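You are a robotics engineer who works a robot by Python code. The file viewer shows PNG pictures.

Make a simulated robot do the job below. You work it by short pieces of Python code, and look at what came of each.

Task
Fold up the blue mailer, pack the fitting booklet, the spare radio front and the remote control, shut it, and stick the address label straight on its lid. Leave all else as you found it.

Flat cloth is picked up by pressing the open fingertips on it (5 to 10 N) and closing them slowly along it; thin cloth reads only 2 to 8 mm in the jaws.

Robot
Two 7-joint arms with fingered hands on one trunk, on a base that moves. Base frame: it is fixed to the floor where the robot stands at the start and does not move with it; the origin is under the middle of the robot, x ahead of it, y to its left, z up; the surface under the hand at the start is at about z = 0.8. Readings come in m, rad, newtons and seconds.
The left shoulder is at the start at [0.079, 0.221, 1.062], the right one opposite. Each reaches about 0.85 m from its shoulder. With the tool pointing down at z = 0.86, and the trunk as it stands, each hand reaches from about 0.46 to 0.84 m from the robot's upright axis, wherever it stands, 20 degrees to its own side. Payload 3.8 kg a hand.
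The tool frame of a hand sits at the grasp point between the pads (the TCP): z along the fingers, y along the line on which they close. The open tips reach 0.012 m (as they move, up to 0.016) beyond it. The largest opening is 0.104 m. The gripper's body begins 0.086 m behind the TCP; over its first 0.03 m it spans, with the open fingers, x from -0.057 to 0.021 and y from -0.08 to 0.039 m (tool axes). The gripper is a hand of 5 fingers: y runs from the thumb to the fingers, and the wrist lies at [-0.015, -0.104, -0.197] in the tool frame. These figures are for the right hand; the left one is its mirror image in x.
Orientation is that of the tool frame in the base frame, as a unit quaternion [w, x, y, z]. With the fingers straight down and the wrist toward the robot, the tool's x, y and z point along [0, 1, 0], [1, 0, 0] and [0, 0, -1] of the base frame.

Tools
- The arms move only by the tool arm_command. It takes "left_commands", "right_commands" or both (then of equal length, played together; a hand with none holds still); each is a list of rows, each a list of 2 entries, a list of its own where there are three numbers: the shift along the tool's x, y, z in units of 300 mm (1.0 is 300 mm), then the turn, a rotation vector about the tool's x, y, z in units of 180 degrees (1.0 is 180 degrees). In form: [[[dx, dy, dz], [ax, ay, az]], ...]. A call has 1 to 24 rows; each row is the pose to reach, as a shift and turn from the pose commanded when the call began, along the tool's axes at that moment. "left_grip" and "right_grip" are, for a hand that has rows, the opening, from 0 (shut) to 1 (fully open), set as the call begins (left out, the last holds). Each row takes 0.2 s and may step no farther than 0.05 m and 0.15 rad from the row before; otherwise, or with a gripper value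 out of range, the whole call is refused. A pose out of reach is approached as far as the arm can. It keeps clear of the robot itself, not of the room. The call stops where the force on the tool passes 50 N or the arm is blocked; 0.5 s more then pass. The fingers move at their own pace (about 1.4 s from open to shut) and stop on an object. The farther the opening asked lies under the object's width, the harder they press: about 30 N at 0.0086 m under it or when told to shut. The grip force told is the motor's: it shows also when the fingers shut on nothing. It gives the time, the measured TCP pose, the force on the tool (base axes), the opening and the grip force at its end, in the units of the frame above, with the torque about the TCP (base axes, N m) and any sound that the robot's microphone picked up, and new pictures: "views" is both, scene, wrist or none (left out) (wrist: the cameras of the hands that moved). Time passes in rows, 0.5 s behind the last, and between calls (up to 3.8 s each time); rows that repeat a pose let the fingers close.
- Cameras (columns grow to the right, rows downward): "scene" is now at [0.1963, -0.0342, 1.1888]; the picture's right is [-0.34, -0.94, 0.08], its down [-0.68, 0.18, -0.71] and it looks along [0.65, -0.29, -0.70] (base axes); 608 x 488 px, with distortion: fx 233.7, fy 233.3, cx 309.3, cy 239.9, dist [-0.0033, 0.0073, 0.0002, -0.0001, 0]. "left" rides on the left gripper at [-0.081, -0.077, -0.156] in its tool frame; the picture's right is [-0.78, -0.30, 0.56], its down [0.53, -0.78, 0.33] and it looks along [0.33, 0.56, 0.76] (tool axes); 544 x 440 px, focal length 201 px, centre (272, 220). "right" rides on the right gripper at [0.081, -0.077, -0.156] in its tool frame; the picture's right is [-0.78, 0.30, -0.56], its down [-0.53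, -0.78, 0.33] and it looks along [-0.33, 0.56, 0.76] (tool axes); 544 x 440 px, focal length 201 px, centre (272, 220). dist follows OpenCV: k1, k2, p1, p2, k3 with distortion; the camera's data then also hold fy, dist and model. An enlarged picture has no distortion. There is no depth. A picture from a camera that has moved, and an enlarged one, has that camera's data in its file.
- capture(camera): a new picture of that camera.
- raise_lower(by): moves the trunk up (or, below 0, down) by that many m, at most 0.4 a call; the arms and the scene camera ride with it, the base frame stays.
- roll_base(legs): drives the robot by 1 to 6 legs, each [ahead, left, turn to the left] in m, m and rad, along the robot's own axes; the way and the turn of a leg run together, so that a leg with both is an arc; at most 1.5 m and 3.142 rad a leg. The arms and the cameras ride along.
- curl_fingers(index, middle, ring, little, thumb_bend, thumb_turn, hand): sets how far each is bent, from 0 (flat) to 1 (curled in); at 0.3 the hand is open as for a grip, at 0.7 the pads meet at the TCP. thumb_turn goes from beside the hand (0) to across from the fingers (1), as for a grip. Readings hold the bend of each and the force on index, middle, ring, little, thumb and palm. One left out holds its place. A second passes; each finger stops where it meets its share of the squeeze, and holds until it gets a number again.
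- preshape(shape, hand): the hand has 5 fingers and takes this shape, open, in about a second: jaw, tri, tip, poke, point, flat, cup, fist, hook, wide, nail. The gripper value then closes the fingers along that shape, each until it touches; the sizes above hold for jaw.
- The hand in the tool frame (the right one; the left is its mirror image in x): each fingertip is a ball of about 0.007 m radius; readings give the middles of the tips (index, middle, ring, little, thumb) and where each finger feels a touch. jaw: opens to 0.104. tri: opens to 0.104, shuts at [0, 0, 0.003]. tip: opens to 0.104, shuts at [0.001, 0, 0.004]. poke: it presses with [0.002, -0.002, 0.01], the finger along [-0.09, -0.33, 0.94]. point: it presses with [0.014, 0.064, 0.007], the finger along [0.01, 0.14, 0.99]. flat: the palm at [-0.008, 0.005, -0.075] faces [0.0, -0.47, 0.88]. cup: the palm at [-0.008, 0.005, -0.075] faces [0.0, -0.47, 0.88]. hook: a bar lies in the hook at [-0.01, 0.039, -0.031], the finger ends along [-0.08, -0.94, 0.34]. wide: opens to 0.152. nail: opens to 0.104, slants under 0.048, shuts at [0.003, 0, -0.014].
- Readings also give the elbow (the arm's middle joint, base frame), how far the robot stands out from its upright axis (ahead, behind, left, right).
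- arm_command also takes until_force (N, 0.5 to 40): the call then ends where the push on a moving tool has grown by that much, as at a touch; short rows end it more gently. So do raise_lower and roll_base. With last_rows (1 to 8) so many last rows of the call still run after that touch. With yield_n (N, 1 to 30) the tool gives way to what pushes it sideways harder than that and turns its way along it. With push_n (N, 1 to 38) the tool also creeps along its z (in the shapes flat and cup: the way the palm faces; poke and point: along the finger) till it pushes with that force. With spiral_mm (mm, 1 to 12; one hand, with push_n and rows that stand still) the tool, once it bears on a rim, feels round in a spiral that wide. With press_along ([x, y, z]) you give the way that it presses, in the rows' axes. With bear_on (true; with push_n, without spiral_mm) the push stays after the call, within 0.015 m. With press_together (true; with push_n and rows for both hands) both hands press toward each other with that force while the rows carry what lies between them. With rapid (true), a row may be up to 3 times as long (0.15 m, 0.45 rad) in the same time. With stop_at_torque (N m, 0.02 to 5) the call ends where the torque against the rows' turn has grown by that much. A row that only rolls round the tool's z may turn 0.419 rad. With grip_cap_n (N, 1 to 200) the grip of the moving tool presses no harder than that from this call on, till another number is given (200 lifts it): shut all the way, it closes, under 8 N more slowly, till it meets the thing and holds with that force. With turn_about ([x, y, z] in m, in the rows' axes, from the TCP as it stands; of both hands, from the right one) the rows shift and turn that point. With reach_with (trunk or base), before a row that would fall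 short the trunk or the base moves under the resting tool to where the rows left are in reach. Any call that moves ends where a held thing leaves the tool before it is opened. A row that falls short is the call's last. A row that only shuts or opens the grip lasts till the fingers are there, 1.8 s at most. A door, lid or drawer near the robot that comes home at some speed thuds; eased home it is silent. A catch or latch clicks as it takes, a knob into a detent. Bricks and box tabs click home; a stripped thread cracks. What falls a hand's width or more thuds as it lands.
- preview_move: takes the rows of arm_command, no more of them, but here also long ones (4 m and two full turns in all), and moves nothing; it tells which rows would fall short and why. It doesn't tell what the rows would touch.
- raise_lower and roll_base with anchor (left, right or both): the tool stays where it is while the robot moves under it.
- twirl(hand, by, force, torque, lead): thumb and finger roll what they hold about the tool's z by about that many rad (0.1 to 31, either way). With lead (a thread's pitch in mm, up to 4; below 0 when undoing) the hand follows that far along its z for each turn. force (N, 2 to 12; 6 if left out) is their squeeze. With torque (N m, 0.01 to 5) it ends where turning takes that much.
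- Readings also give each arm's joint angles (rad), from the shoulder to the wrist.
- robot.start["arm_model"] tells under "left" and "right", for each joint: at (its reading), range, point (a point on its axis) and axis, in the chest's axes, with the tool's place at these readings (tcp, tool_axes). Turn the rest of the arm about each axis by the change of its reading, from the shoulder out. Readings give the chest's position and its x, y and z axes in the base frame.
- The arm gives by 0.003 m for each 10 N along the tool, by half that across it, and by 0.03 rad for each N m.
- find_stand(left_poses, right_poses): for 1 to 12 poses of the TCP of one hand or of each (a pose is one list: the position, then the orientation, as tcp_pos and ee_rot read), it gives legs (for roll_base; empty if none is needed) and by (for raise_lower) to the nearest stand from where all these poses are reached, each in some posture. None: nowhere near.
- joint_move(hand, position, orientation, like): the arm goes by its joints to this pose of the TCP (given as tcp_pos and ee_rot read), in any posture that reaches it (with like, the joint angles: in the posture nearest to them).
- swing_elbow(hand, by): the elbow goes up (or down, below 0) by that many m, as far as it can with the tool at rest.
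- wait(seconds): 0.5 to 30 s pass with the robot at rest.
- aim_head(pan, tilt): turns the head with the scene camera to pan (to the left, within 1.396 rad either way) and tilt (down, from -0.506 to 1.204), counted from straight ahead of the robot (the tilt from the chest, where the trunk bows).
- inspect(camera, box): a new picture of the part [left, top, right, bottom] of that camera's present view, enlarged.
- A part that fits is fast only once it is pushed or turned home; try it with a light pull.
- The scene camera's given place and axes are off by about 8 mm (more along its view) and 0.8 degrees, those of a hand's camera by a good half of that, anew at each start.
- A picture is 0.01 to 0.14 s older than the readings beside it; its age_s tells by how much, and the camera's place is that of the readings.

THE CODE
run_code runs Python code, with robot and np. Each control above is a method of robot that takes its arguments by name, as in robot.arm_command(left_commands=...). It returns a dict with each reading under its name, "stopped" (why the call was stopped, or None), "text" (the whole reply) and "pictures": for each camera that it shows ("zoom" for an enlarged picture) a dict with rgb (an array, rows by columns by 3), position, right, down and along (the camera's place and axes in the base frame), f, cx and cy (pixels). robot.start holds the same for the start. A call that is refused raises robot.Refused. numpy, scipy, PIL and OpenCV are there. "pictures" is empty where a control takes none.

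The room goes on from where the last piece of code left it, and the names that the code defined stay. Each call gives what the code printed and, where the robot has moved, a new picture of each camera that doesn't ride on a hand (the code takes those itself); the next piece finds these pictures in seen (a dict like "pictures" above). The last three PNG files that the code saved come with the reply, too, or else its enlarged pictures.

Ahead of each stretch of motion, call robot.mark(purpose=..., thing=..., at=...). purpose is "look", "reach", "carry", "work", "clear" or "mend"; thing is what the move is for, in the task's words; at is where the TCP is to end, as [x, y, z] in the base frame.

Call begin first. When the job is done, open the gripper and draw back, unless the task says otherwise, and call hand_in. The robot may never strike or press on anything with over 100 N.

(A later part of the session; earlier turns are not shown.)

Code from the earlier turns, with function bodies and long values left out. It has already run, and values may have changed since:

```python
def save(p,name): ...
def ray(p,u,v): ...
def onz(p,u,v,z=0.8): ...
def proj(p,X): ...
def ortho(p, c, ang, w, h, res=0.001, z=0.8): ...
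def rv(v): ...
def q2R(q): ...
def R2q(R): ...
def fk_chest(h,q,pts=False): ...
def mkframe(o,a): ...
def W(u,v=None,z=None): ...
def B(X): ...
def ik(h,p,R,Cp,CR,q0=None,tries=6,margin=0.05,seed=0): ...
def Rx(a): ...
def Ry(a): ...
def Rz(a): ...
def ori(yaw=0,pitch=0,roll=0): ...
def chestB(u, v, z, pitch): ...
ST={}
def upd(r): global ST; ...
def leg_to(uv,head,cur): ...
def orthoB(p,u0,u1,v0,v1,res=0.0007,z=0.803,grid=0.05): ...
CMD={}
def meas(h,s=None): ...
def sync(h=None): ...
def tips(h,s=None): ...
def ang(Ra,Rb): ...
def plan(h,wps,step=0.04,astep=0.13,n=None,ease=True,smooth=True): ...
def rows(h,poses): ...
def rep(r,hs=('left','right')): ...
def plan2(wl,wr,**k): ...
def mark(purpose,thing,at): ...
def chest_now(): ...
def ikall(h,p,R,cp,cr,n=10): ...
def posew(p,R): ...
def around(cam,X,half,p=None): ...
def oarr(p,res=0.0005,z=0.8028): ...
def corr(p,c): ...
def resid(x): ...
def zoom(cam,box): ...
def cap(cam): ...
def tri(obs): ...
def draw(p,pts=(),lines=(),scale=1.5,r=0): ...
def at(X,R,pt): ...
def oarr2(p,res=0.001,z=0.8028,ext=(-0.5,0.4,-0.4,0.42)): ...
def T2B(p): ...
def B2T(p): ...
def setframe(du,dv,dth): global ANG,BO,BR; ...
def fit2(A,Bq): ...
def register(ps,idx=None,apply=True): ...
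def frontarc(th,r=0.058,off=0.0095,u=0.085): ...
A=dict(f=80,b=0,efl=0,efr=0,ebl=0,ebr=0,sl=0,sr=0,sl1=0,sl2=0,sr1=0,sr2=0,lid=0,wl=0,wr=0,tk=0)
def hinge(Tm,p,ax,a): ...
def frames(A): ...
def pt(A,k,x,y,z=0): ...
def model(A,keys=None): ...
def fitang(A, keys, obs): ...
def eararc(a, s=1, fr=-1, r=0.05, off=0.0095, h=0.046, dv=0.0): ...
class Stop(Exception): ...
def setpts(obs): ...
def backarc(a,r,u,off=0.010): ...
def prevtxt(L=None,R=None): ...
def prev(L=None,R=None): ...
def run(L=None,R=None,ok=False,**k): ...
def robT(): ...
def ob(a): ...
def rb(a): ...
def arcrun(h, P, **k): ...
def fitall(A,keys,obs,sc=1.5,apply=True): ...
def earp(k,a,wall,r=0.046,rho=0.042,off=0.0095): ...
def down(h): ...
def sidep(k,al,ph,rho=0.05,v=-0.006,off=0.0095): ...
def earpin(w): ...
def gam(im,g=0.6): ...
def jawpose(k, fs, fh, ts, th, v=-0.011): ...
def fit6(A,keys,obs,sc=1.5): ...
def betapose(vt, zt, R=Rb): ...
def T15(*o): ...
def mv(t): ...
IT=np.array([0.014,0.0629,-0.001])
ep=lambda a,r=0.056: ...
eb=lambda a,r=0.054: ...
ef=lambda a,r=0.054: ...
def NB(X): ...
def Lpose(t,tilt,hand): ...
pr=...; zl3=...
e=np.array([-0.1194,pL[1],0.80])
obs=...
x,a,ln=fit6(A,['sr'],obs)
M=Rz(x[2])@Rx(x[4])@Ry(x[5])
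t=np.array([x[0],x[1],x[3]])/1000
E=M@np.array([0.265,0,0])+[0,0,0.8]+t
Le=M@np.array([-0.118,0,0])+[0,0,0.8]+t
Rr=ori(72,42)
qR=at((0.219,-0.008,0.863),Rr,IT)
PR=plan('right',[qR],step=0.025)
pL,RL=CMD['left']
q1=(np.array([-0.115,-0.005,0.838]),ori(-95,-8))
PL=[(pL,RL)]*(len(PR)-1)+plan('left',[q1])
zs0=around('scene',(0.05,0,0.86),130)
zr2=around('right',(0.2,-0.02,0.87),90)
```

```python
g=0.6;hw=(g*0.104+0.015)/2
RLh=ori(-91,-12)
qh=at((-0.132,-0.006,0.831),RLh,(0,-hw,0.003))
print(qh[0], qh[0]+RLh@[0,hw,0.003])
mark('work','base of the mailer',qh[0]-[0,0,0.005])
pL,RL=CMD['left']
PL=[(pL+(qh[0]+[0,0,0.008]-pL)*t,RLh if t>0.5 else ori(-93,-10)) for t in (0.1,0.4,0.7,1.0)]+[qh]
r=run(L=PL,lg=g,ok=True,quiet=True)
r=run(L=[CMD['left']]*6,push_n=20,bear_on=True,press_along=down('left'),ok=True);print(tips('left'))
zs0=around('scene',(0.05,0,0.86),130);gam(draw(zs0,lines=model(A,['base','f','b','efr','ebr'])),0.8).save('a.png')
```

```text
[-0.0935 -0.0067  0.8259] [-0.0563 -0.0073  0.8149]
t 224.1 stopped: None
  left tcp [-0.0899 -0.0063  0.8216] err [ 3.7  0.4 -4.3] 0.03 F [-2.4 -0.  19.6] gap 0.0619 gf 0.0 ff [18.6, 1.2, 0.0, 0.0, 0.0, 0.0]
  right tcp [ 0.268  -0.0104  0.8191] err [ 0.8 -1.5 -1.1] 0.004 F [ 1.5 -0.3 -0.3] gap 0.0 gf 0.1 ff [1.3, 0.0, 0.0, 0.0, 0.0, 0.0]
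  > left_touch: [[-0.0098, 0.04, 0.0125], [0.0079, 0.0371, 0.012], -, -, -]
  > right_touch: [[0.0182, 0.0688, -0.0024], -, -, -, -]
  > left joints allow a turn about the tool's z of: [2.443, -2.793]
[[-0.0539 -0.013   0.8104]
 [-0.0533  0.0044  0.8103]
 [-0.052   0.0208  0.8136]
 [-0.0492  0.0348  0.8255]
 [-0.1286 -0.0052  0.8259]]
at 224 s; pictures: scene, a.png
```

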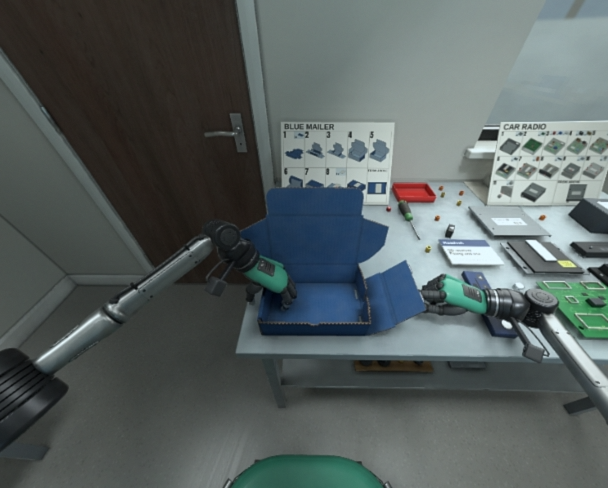

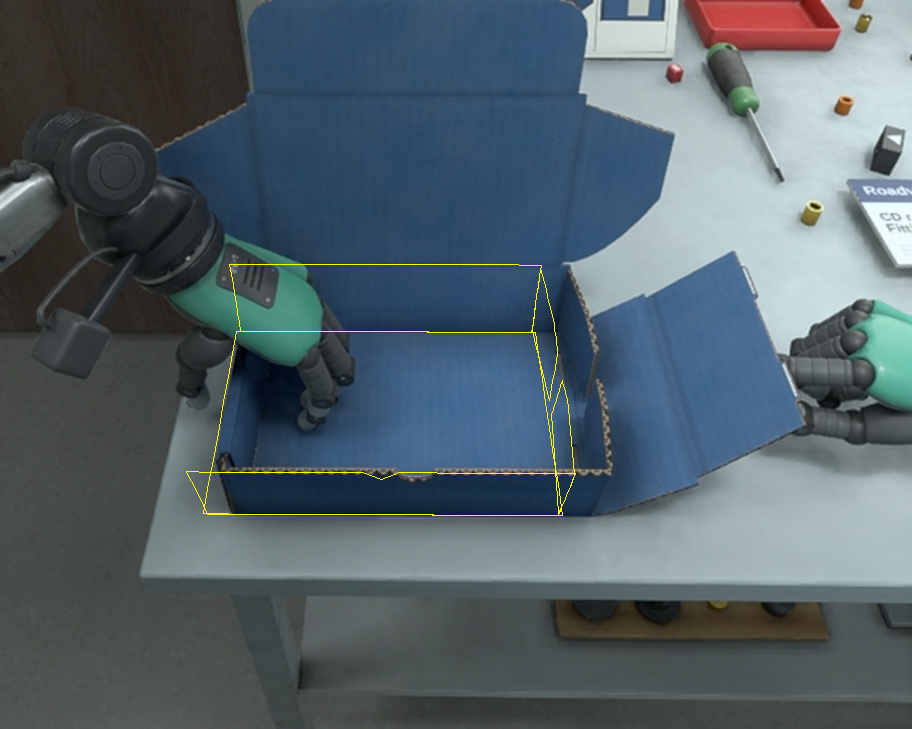

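```python
A.update(sr=35,sr1=5,sr2=5)
obs=[(zs0,610,473,'f',115,-144.5),(zs0,416,480,'f',0,-134),(zs0,224,471,'f',-115,-144.5),(zs0,232,514,'base',-118,-75),(zs0,596,515,'base',118,-75),(zs0,696,484,'sr',189,-75),(zs0,804,424,'sr2',265,-68),(zs0,735,252,'sr2',265,68),(zs0,643,295,'sr',189,75),(zs0,569,264,'ebr',115,142),(zs0,600,381,'efr',184.5,-127),(zs0,674,133,'wr',168.5,259)]
fitall(A,['f','b','efr','sr','sr1'],obs)
print(tips('right')[0]); 
for a_,ph in ((40,14),(55,22),(68,28),(78,33),(88,38),(90,60),(90,90)): print(a_,ph,sidep('sr',a_,ph))
```

```text
[21.1  1.  -0.1] {'f': 83.2, 'b': 82.9, 'efr': 83.8, 'sr': 38.8, 'sr1': 4.8} res mm [ 0.6  0.3 -0.  -0.6 -1.2  0.   1.9 -0.2 -0.9  0.7  0.  -0.3  0.6  0.4 -0.2 -0.7  0.5 -0.1  0.   2.   0.  -0.5 -1.3 -0. ]
box in table frame [-0.116  -0.0718] 0.13678371754817364
[ 0.1979 -0.0099  0.8612]
40 14 [ 0.2139 -0.006   0.8867]
55 22 [ 0.1819 -0.006   0.9121]
68 28 [ 0.1497 -0.006   0.9244]
78 33 [ 0.1232 -0.006   0.9274]
88 38 [ 0.0969 -0.006   0.9246]
90 60 [ 0.0762 -0.006   0.9113]
90 90 [ 0.0634 -0.006   0.8865]
at 224 s; pictures: none, as the robot has not moved
```

```python
wps=[at(sidep('sr',a_,ph,rho=rho,v=v_),ori(y_,pi),IT) for a_,ph,rho,v_,y_,pi in ((45,14,0.034,-0.012,74,42),(56,21,0.044,-0.015,79,42),(68,28,0.047,-0.018,85,40),(78,33,0.048,-0.02,90,38))]
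PR=plan('right',wps,step=0.02)
mark('work','right side wall of the mailer',PR[-1][0])
r=run(R=PR,ok=True)
zs=around('scene',(0.12,0.0,0.87),70);gam(draw(zs,lines=model(dict(A,sr=78,sr1=17,sr2=16),['sr','sr1','sr2','base'])),0.8).save('a.png')
zr2=around('right',(0.12,-0.04,0.87),70);gam(draw(zr2,lines=model(dict(A,sr=78,sr1=17,sr2=16),['sr','sr1','sr2'])),0.8).save('b.png')
```

```text
t 226.7 stopped: None
  left tcp [-0.1109 -0.0076  0.8211] err [ 0.   0.  -0.5] 0.002 F [-2.  -0.5 19.9] gap 0.0615 gf 0.2 ff [15.8, 3.4, 0.1, 0.0, 0.0, 0.1]
  right tcp [ 0.172  -0.0063  0.8844] err [-0.9 -0.3 -1.6] 0.002 F [0.6 0.8 0.8] gap 0.096 gf 0.1 ff [0.7, 0.0, 0.0, 0.0, 0.1, 0.0]
  > left_touch: [[-0.0105, 0.04, 0.0108], [0.0075, 0.0376, 0.013], -, -, -]
  > right_touch: [[0.0097, 0.0683, 0.0057], -, -, -, -]
  > right joints allow a turn about the tool's z of: [4.014, -1.745]
at 227 s; pictures: scene, a.png, b.png
```

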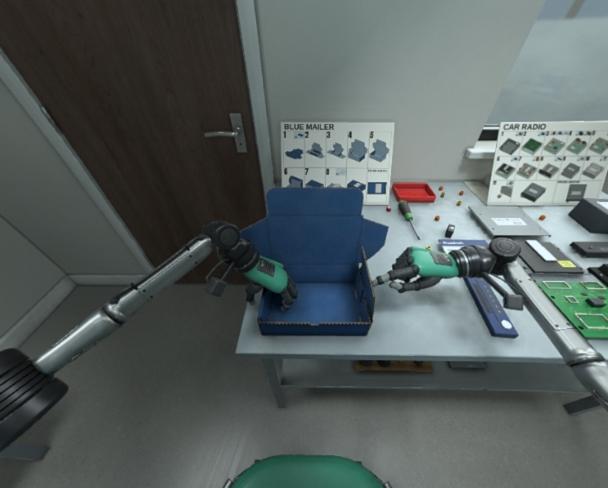

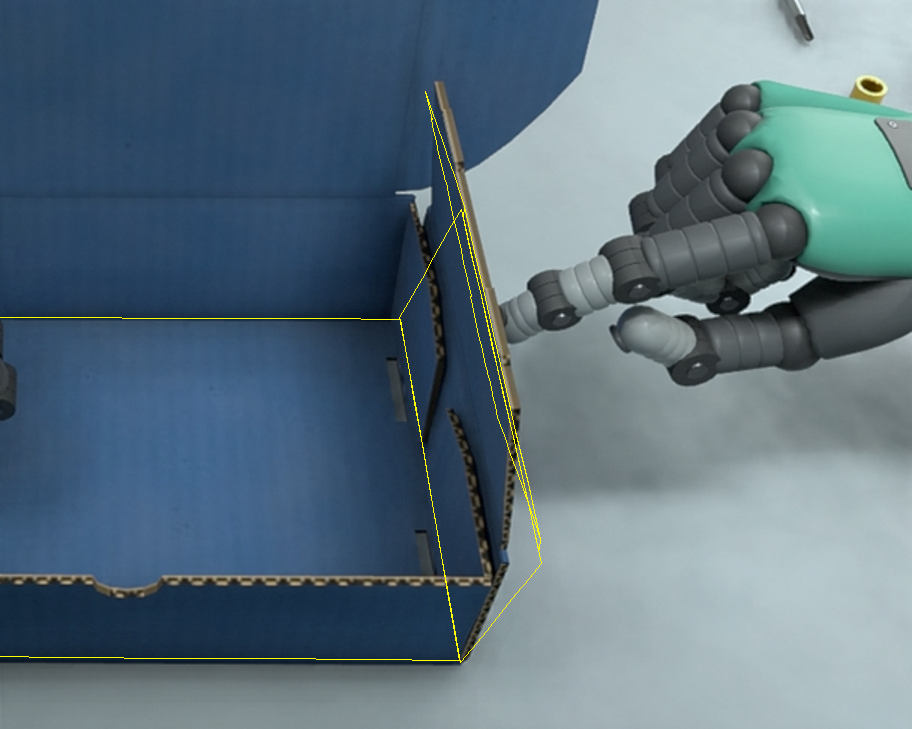

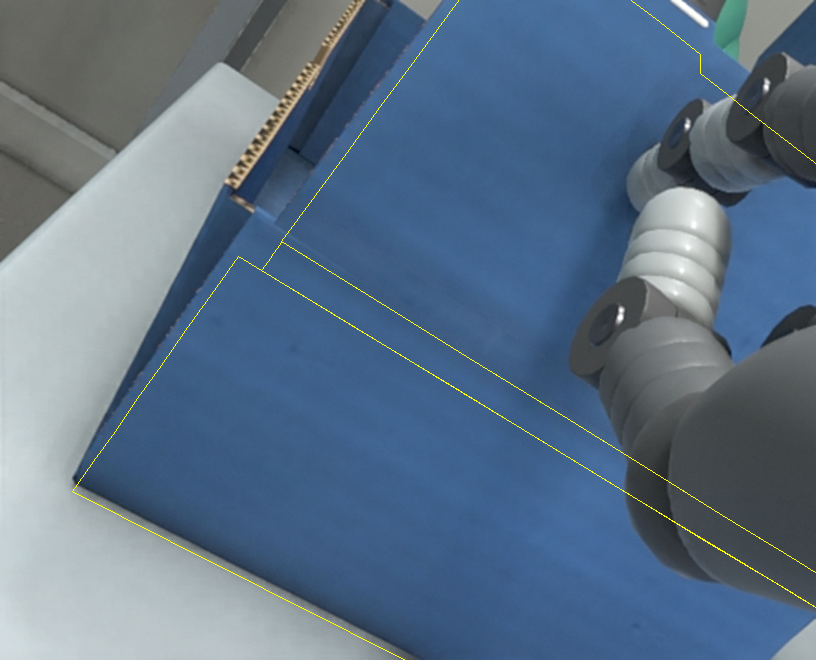

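```python
r=upd(robot.preshape(shape='jaw',hand='right'));print(r['stopped'])
FMr=np.array([0,0.0585,0.003])
wps=[at(sidep('sr',90,ph,rho=rho),ori(90,pi),FMr) for ph,rho,pi in ((25,0.05,38),(45,0.053,36),(65,0.055,33),(86,0.055,30))]
PR=plan('right',wps,step=0.018)
qj,g=jawpose('r',52,70,-11,45,v=-0.006)
mark('work','right side wall of the mailer',qj[0])
r=run(R=PR,ok=True,quiet=True)
if not r['stopped']:
    PR=[CMD['right']]+plan('right',[qj],n=3,ease=False)
    r=run(R=PR,rg=g,hold=1,grip_cap_n=10,ok=True)
print(tips('right'))
zs=around('scene',(0.10,-0.02,0.85),55);gam(draw(zs),0.7).save('a.png')
zr2=around('right',(0.115,-0.06,0.86),50);gam(draw(zr2),0.7).save('b.png')
zl2=around('left',(0.10,-0.02,0.85),50);gam(draw(zl2),0.7).save('c.png')
```

```text
None
t 232.6 stopped: None
  left tcp [-0.1125 -0.0073  0.8223] err [-1.6  0.3  0.7] 0.004 F [-2.2 -0.4 20.9] gap 0.0641 gf 0.1 ff [20.7, 0.1, 0.0, 0.0, 0.0, 0.1]
  right tcp [ 0.0985 -0.0077  0.8629] err [-0.1 -1.7  2.6] 0.011 F [ 0.2 -0.3  5.1] gap 0.0534 gf 4.5 ff [2.0, 2.0, 0.7, 0.0, 1.2, 0.0]
  > left_touch: [[-0.0102, 0.041, 0.0111], -, -, -, -]
  > right_touch: [[0.0065, 0.0307, 0.0087], [-0.0103, 0.0351, 0.0116], [-0.0308, 0.029, 0.0077], -, [-0.0001, -0.0269, 0.0053]]
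  > right joints allow a turn about the tool's z of: [2.618, -2.094]
[[ 0.0659 -0.0147  0.8726]
 [ 0.0638  0.0028  0.8737]
 [ 0.0708  0.019   0.8746]
 [ 0.0737  0.0344  0.886 ]
 [ 0.1293 -0.0066  0.8471]]
at 233 s; pictures: scene, a.png, b.png, c.png
```

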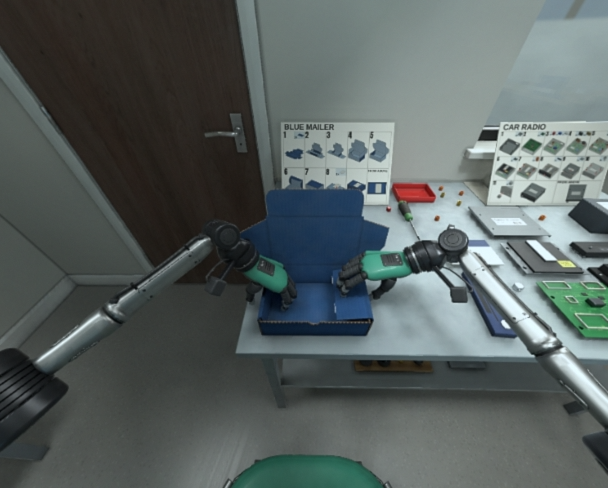

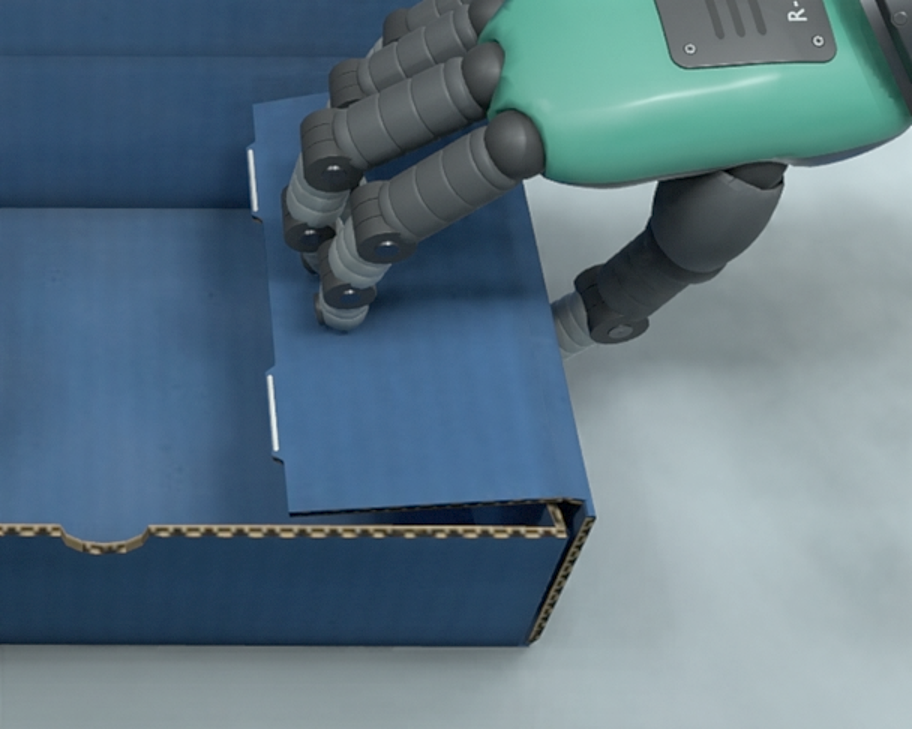

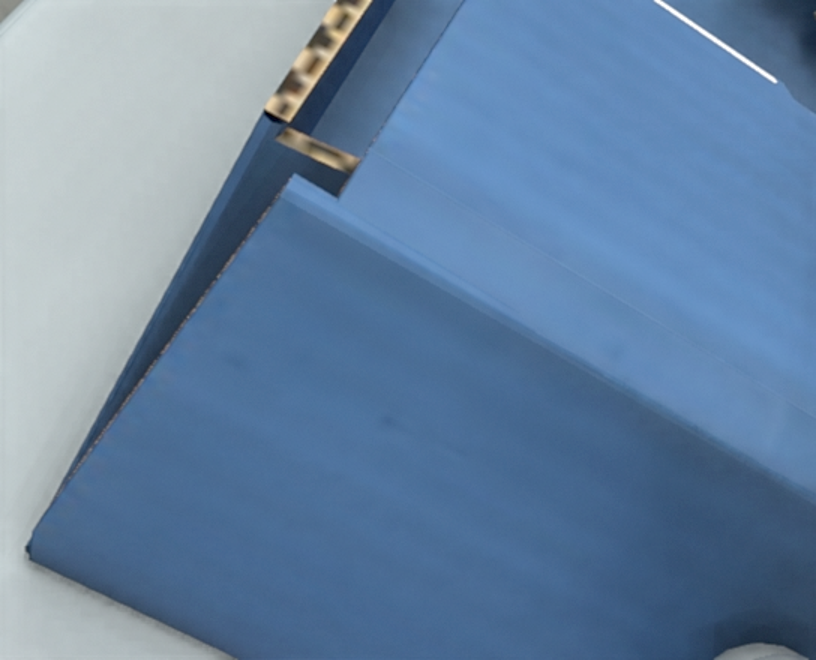

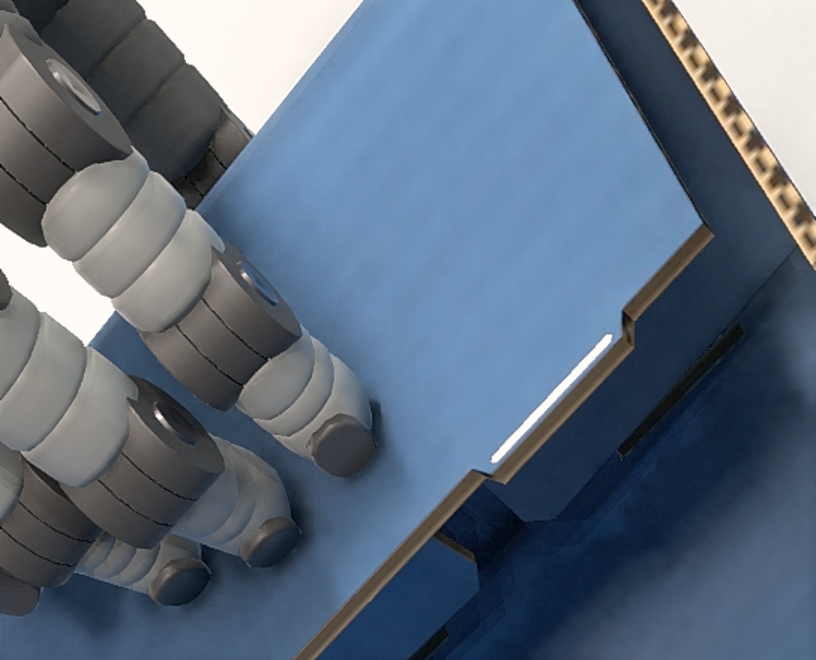

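```python
A.update(sr=88,sr1=70,sr2=32,efr=90,ebr=90)
obs=[(zs,563,533,'f',115,-144.5),(zs,105,549,'f',0,-134),(zs,530,644,'base',117,-75),(zs,590,519,'sr',189,-75),(zs,289,514,'sr2',265,-68),(zs,253,104,'sr2',265,68),(zs,568,502,'sr2',195.5,-70.5),
(zr2,30,555,'base',119,-75),(zr2,291,182,'sr',189,-75),(zr2,275,113,'f',115,-144.5),(zr2,366,153,'sr2',195.5,-70.5),
(zl2,708,231,'sr2',265,-68),(zl2,527,521,'efr',184.5,-81),(zl2,553,519,'efr',180.5,-77),(zl2,741,329,'base',112,-54),(zl2,622,455,'base',112,-24.5),(zl2,443,632,'base',112,24.5),(zl2,476,561,'ebr',184.5,81)]
fitall(A,['f','efr','ebr','sr','sr1','sr2'],obs,apply=False)
gam(draw(zl2,lines=model(dict(A,f=86,b=86),['efr','ebr','base'])),0.5).save('c.png')
z3=around('scene',(0.112,-0.068,0.87),17);gam(draw(z3),0.55).save('a.png')
z4=around('left',(0.115,0.0,0.82),22);gam(draw(z4),0.4).save('b.png')
```

```text
[-0.1 -1.1 -0.1] {'f': 86.0, 'efr': 100.8, 'ebr': 101.1, 'sr': 87.3, 'sr1': 63.7, 'sr2': 41.2} res mm [ 0.3  0.4 -0.5 -0.1 -1.6  1.3 -0.7 -0.1 -0.3 -0.1  0.3  0.9 -1.2 -1.6 -1.7  2.2 -0.3  2.4 -0.3  2.9  0.6  2.1 -0.6 -0.2  0.1 -0.3  0.9 -0.4  0.7
  1.   1.  -0.3  1.1  0.5 -2.5  0.2]
at 233 s; pictures: c.png, a.png, b.png
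```

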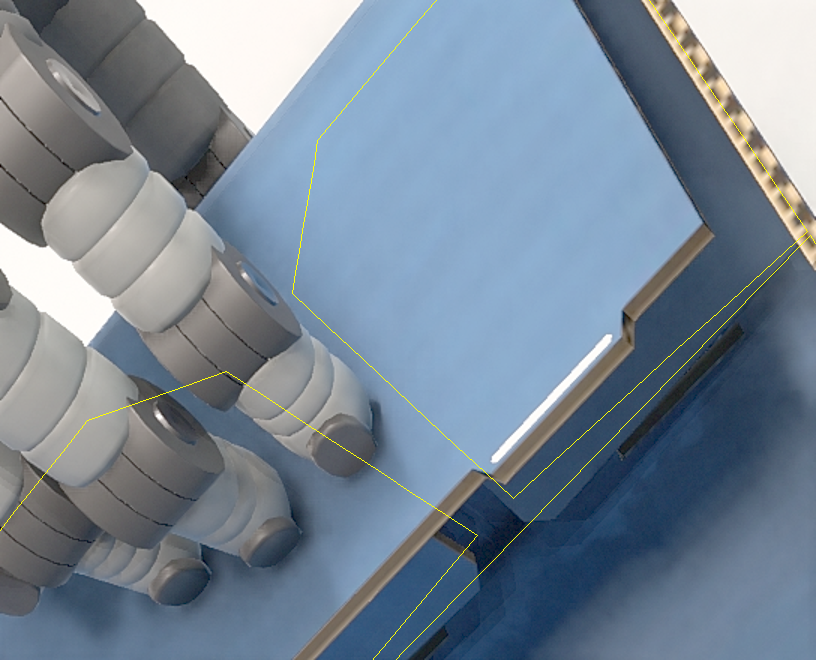

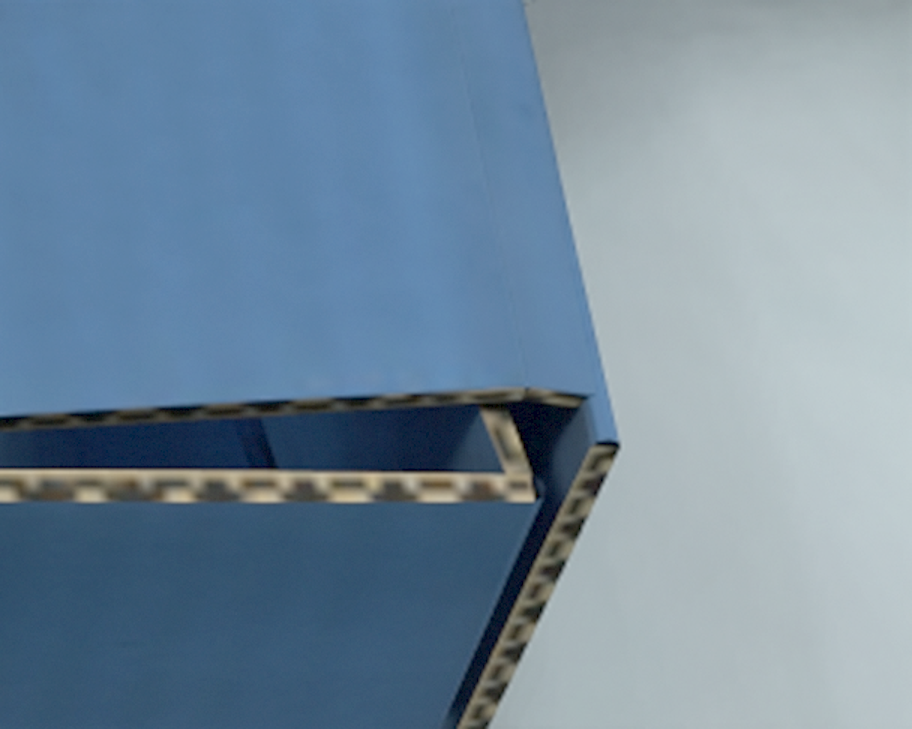

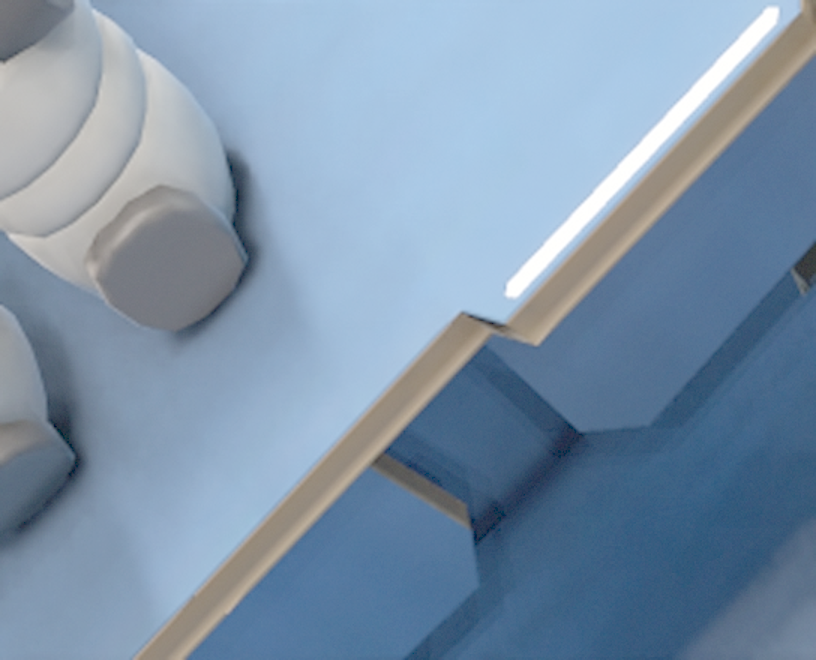

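```python
def jp(ts,th,pi,g,v=-0.006):
    hw=(g*0.104+0.015)/2
    return at((0.118-ts/1000,v,0.8+th/1000),ori(90,pi),(0,-hw,0.003))
print(g,CMD['right'][0],jp(-11,45,21.6,g)[0])
PR=[jp(-11,47,29,g),jp(-10,47,36,g),jp(-8,47,41,g),jp(-7.5,47,42,g)]
mark('mend','right side wall of the mailer',PR[-1][0])
r=run(R=PR,rg=g,ok=True);print(tips('right'))
z3=around('scene',(0.112,-0.068,0.87),17);gam(draw(z3),0.55).save('a.png')
zl2=around('left',(0.10,-0.02,0.85),50);gam(draw(zl2,lines=model(dict(A,f=84,b=84),['efr','ebr','base'])),0.5).save('c.png')
```

```text
0.5074908924165594 [ 0.0986 -0.006   0.8603] [ 0.0986 -0.006   0.8603]
t 233.9 stopped: None
  left tcp [-0.1117 -0.0077  0.8208] err [-0.8 -0.2 -0.8] 0.004 F [-1.4 -0.7 19.4] gap 0.0613 gf 0.1 ff [18.5, 0.4, 0.0, 0.0, 0.0, 0.0]
  right tcp [ 0.1024 -0.0072  0.871 ] err [ 0.  -1.2 -0.9] 0.006 F [ 2.8 -0.5 -0.4] gap 0.0457 gf 1.7 ff [0.9, 0.3, 0.0, 0.0, 2.2, 0.0]
  > left_touch: [[-0.0095, 0.0413, 0.0114], -, -, -, -]
  > right_touch: [[0.0061, 0.0238, 0.0094], -, -, -, [-0.0004, -0.0293, 0.008]]
  > right joints allow a turn about the tool's z of: [4.014, -1.745]
[[ 0.0783 -0.0136  0.8871]
 [ 0.0776  0.003   0.8881]
 [ 0.0808  0.0203  0.8905]
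 [ 0.09    0.0354  0.8981]
 [ 0.1249 -0.0073  0.8469]]
at 234 s; pictures: scene, a.png, c.png
```

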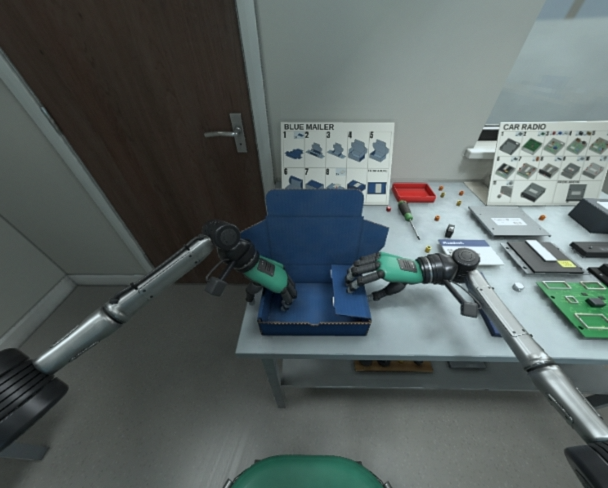

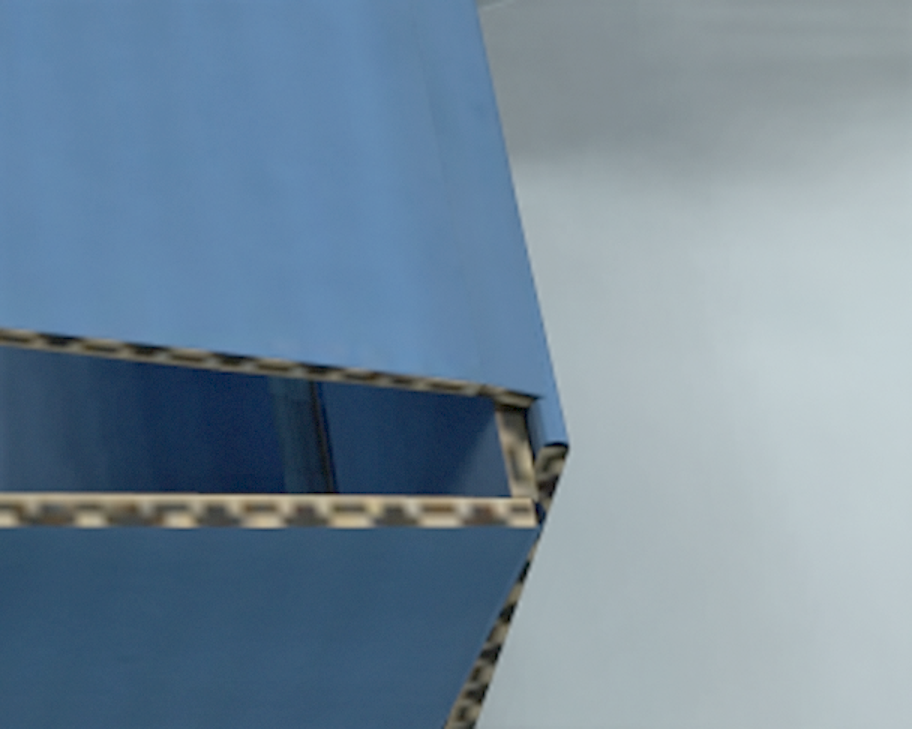

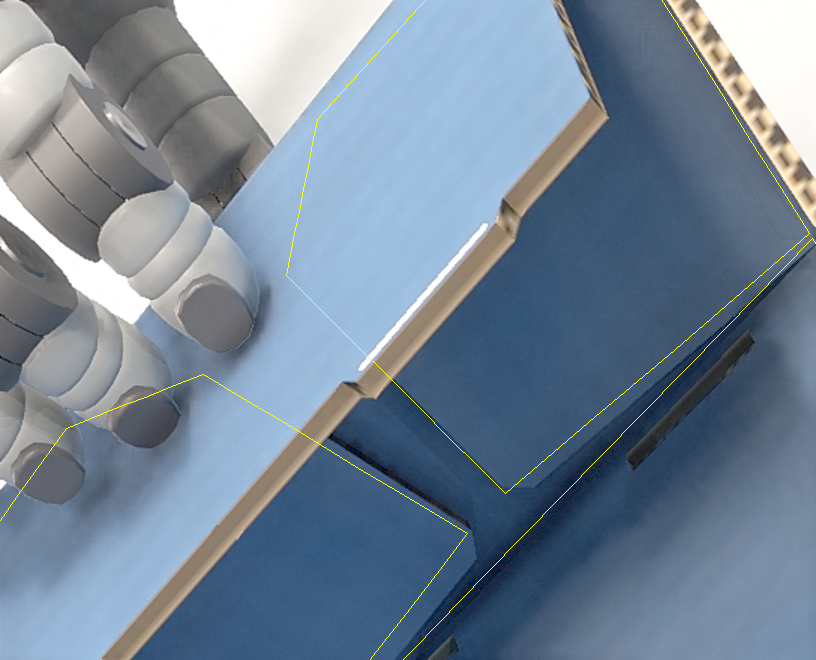

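```python
THr=np.array(ST['right_fingertips'][4]);print(ST['right_fingertips'])
jp=lambda ts,th,pi:at((0.118-ts/1000,-0.006,0.8+th/1000),ori(90,pi),THr)
PR=[jp(-7,47,36),jp(-7,47,29),jp(-7,46,22),jp(-7,46,15),jp(-7,45,8),jp(-7,44,2)]
mark('work','right side wall of the mailer',PR[-1][0])
r=run(R=PR,ok=True);print(tips('right'))
z3=around('scene',(0.105,-0.06,0.86),22);gam(draw(z3),0.55).save('a.png')
zl2=around('left',(0.10,-0.02,0.85),50);gam(draw(zl2),0.5).save('c.png')
```

```text
[[0.0063, 0.0287, 0.0041], [-0.0103, 0.0298, 0.0038], [-0.0276, 0.029, -0.0002], [-0.0426, 0.0272, -0.0122], [0.0001, -0.0329, 0.0029]]
t 235.8 stopped: None
  left tcp [-0.1117 -0.0066  0.8229] err [-0.8  1.   1.3] 0.004 F [-1.5 -0.1 19.2] gap 0.0627 gf 0.1 ff [19.6, 0.1, 0.0, 0.1, 0.1, 0.0]
  right tcp [ 0.0912 -0.0068  0.8483] err [-1.  -0.9  0.3] 0.005 F [ 0.9 -0.2  3.1] gap 0.0464 gf 0.6 ff [2.1, 0.1, 0.0, 0.0, 0.9, 0.0]
  > left_touch: [[-0.0101, 0.041, 0.0115], -, -, -, -]
  > right_touch: [[0.0063, 0.0254, 0.0087], -, -, -, [0.0008, -0.0273, 0.0042]]
  > right joints allow a turn about the tool's z of: [2.793, -2.443]
[[ 0.0624 -0.0132  0.8451]
 [ 0.0613  0.0034  0.8454]
 [ 0.0621  0.0207  0.8493]
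 [ 0.0662  0.0362  0.861 ]
 [ 0.1252 -0.0076  0.8444]]
at 236 s; pictures: scene, a.png, c.png
```

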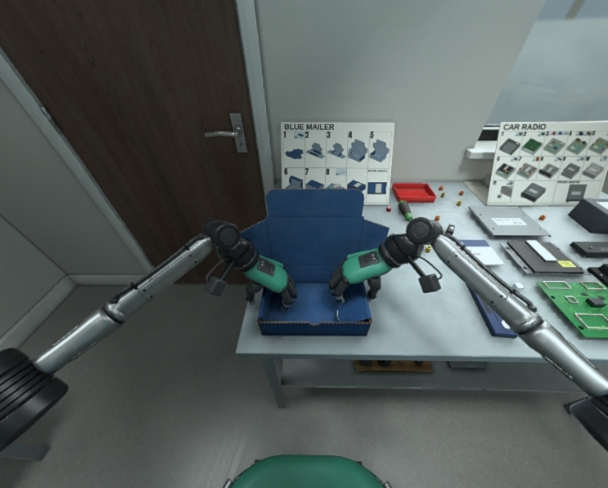

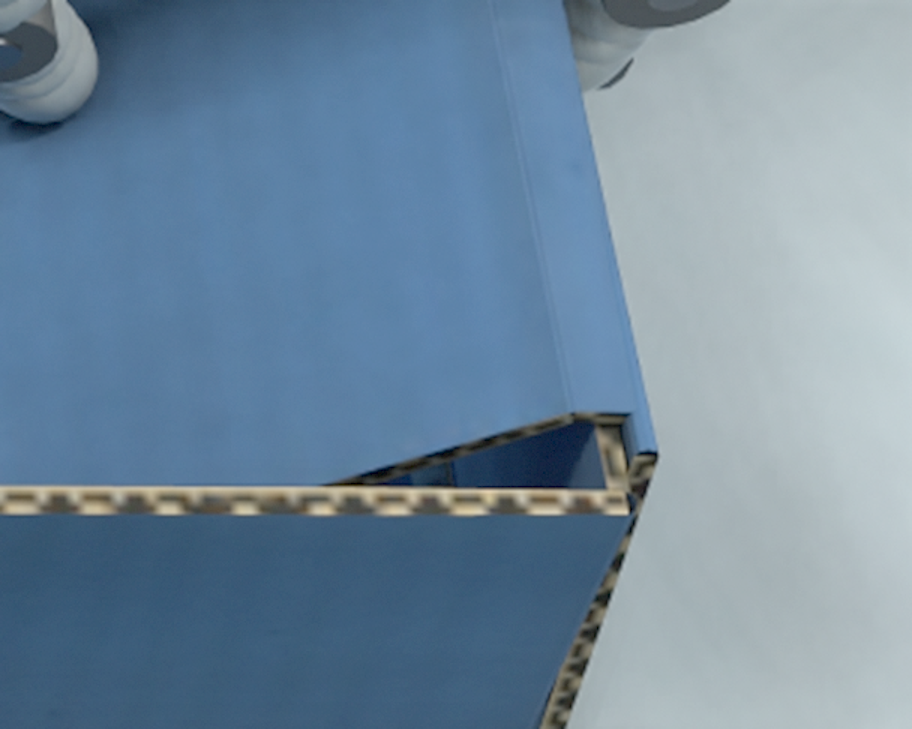

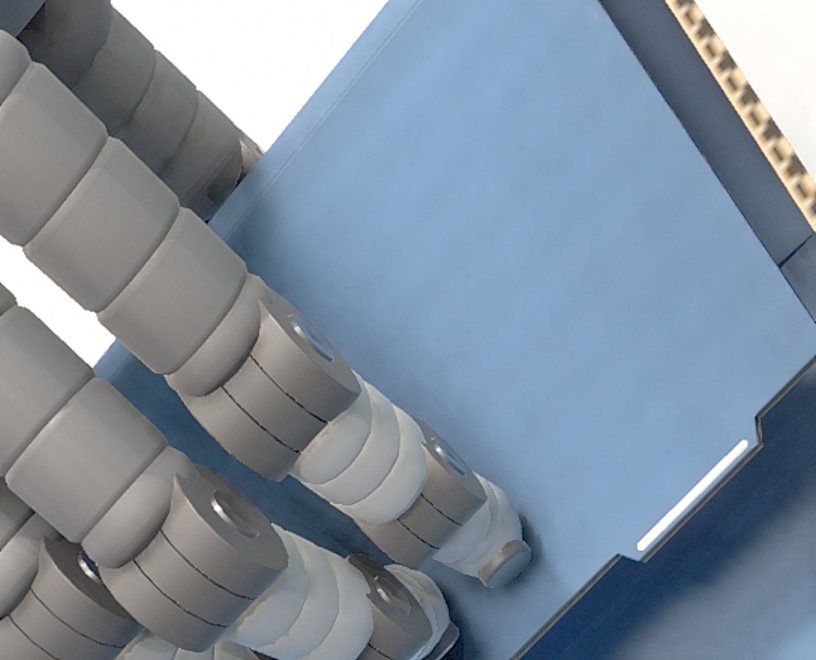

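```python
q=(np.array([0.1150,-0.006,0.836]),ori(90,-2))
mark('work','right side wall of the mailer',q[0])
PR=plan('right',[q],n=5,ease=False)
r=run(R=PR,rg=0.0,grip_cap_n=8,hold=3,ok=True);print(tips('right'))
z3=around('scene',(0.108,-0.05,0.84),22);gam(draw(z3),0.55).save('a.png')
zl2=around('left',(0.11,-0.02,0.83),40);gam(draw(zl2),0.5).save('c.png')
```

```text
t 237.1 stopped: stopped in row 5 (right hand): the held thing left the tool; the commanded pose is now the measured one
  left tcp [-0.1112 -0.0081  0.8215] err [-0.3 -0.5 -0.1] 0.002 F [-2.1 -0.2 18.4] gap 0.0613 gf 0.1 ff [16.6, 1.7, 0.0, 0.0, 0.0, 0.0]
  right tcp [ 0.1061 -0.0078  0.8387] err [-8.9 -1.8  2.7] 0.022 F [-1.3 -0.3 -0.3] gap 0.0312 gf 4.8 ff [2.0, 0.1, 0.0, 0.1, 0.3, 0.1]
  > left_touch: [[-0.0105, 0.0408, 0.0117], [0.0059, 0.0375, 0.0116], -, -, -]
  > right_touch: [[0.0058, 0.0175, 0.0071], -, -, -, -]
  > right joints allow a turn about the tool's z of: [2.793, -2.443]
  > stopped in row 5 (right hand): the held thing left the tool; the commanded pose is now the measured one
[[ 0.0847 -0.0142  0.8342]
 [ 0.0836  0.0027  0.8345]
 [ 0.081   0.0192  0.8382]
 [ 0.0857  0.0355  0.8505]
 [ 0.1269 -0.0088  0.8368]]
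at 237 s; pictures: scene, a.png, c.png
```

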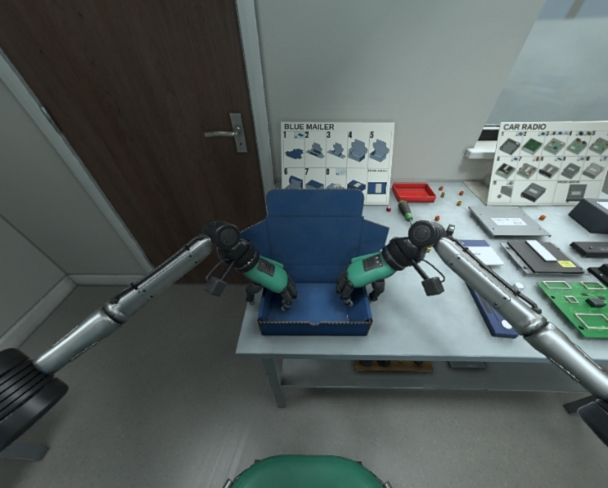

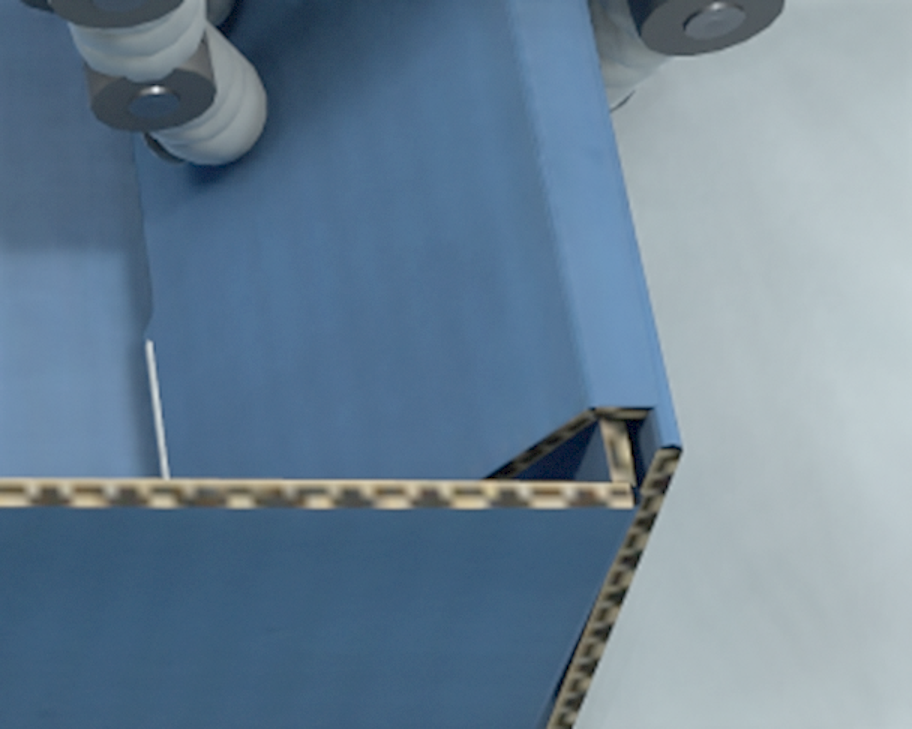

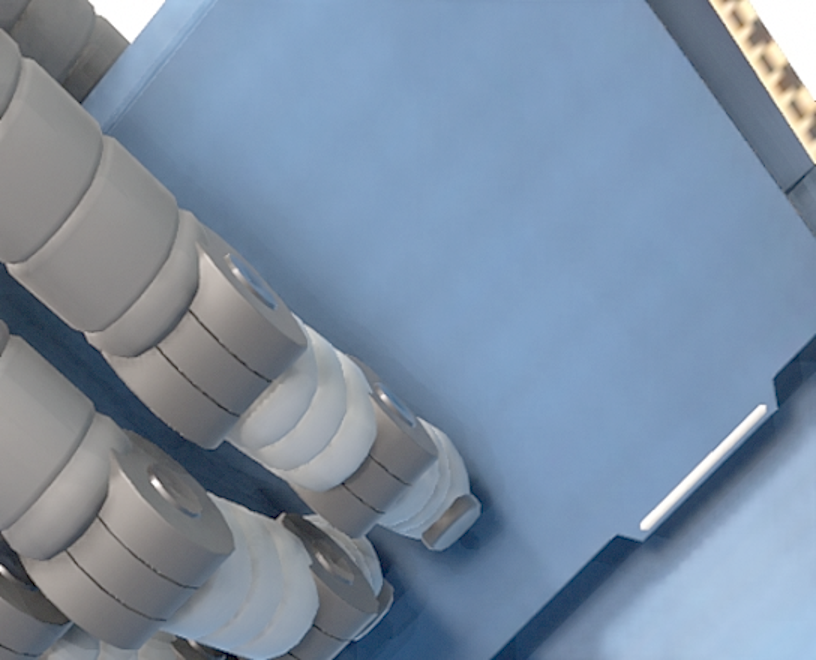

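```python
PR=plan('right',[q],n=3,ease=False)
r=run(R=PR,rg=0.0,grip_cap_n=12,hold=3,ok=True);print(tips('right'))
z3=around('scene',(0.108,-0.05,0.84),22);gam(draw(z3),0.55).save('a.png')
zl2=around('left',(0.11,-0.02,0.83),40);gam(draw(zl2),0.5).save('c.png')
```

```text
t 238.8 stopped: None
  left tcp [-0.1126 -0.0069  0.8216] err [-1.7  0.7  0. ] 0.006 F [-0.4 -0.4 19.3] gap 0.0634 gf 0.1 ff [18.9, 0.6, 0.0, 0.0, 0.1, 0.1]
  right tcp [ 0.1132 -0.0074  0.8373] err [-1.8 -1.4  1.3] 0.004 F [-7.3 -1.2  0.7] gap 0.0221 gf 11.7 ff [8.4, 3.7, 0.0, 0.0, 5.4, 0.1]
  > left_touch: [[-0.0098, 0.043, 0.0123], [0.0074, 0.0397, 0.0128], -, -, -]
  > right_touch: [[0.0044, 0.013, 0.0061], [-0.011, 0.0132, 0.0049], -, -, [0.0013, -0.0082, 0.0008]]
  > right joints allow a turn about the tool's z of: [2.793, -2.443]
[[ 0.096  -0.0118  0.8326]
 [ 0.0957  0.0038  0.8327]
 [ 0.0939  0.0201  0.8368]
 [ 0.0979  0.0367  0.8494]
 [ 0.1273 -0.008   0.8369]]
at 239 s; pictures: scene, a.png, c.png
```

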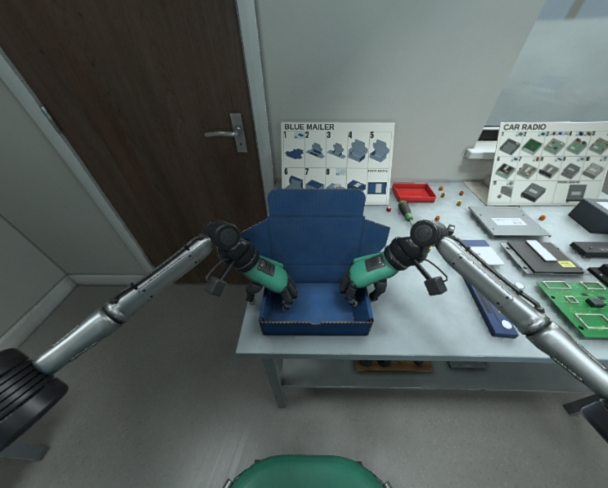

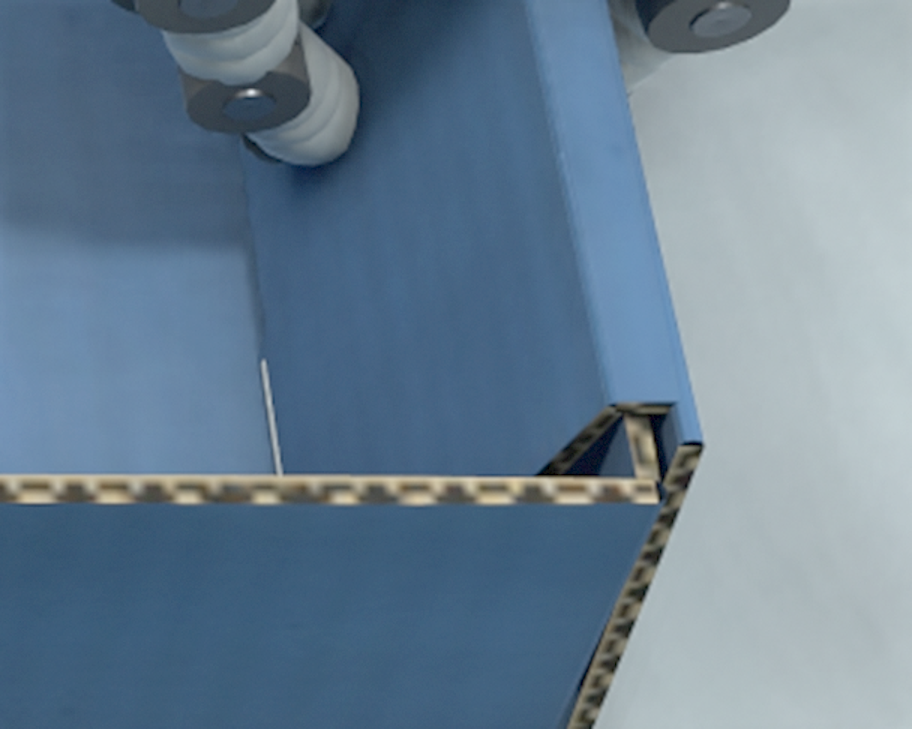

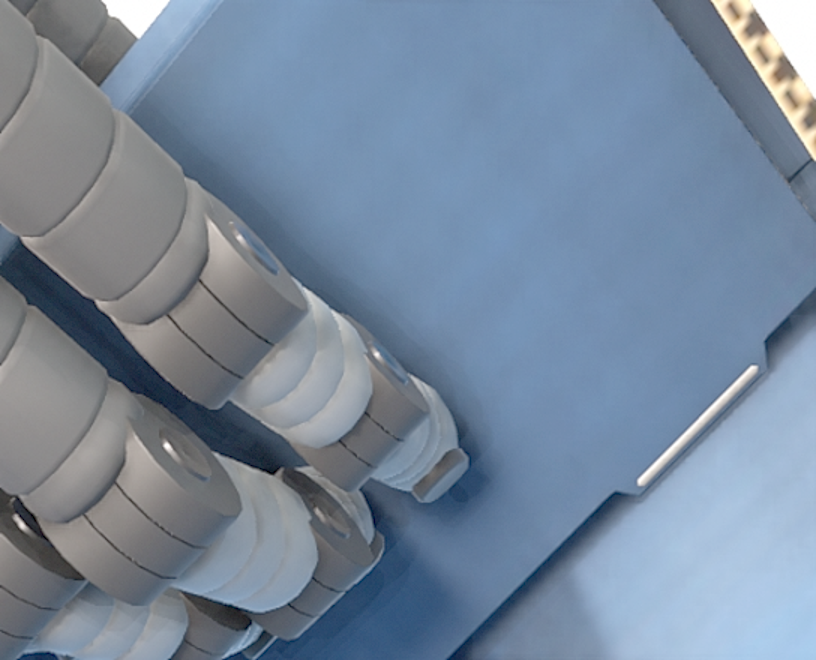

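```python
print('mark end',T15((zl2,640,484),(z3,264,361)))
zr2=around('right',(0.117,-0.07,0.865),30);gam(draw(zr2),0.7).save('b.png')
zs0=around('scene',(0.0,0,0.84),110);gam(draw(zs0,lines=model(A,['base','f','b'])),0.7).save('a.png')
z5=around('scene',(0.11,0.07,0.87),22);gam(draw(z5),0.55).save('c.png')
```

```text
mark end (array([ 0.0936, -0.0288,  0.8032]), [1.1, 1.1])
at 239 s; pictures: b.png, a.png, c.png
```

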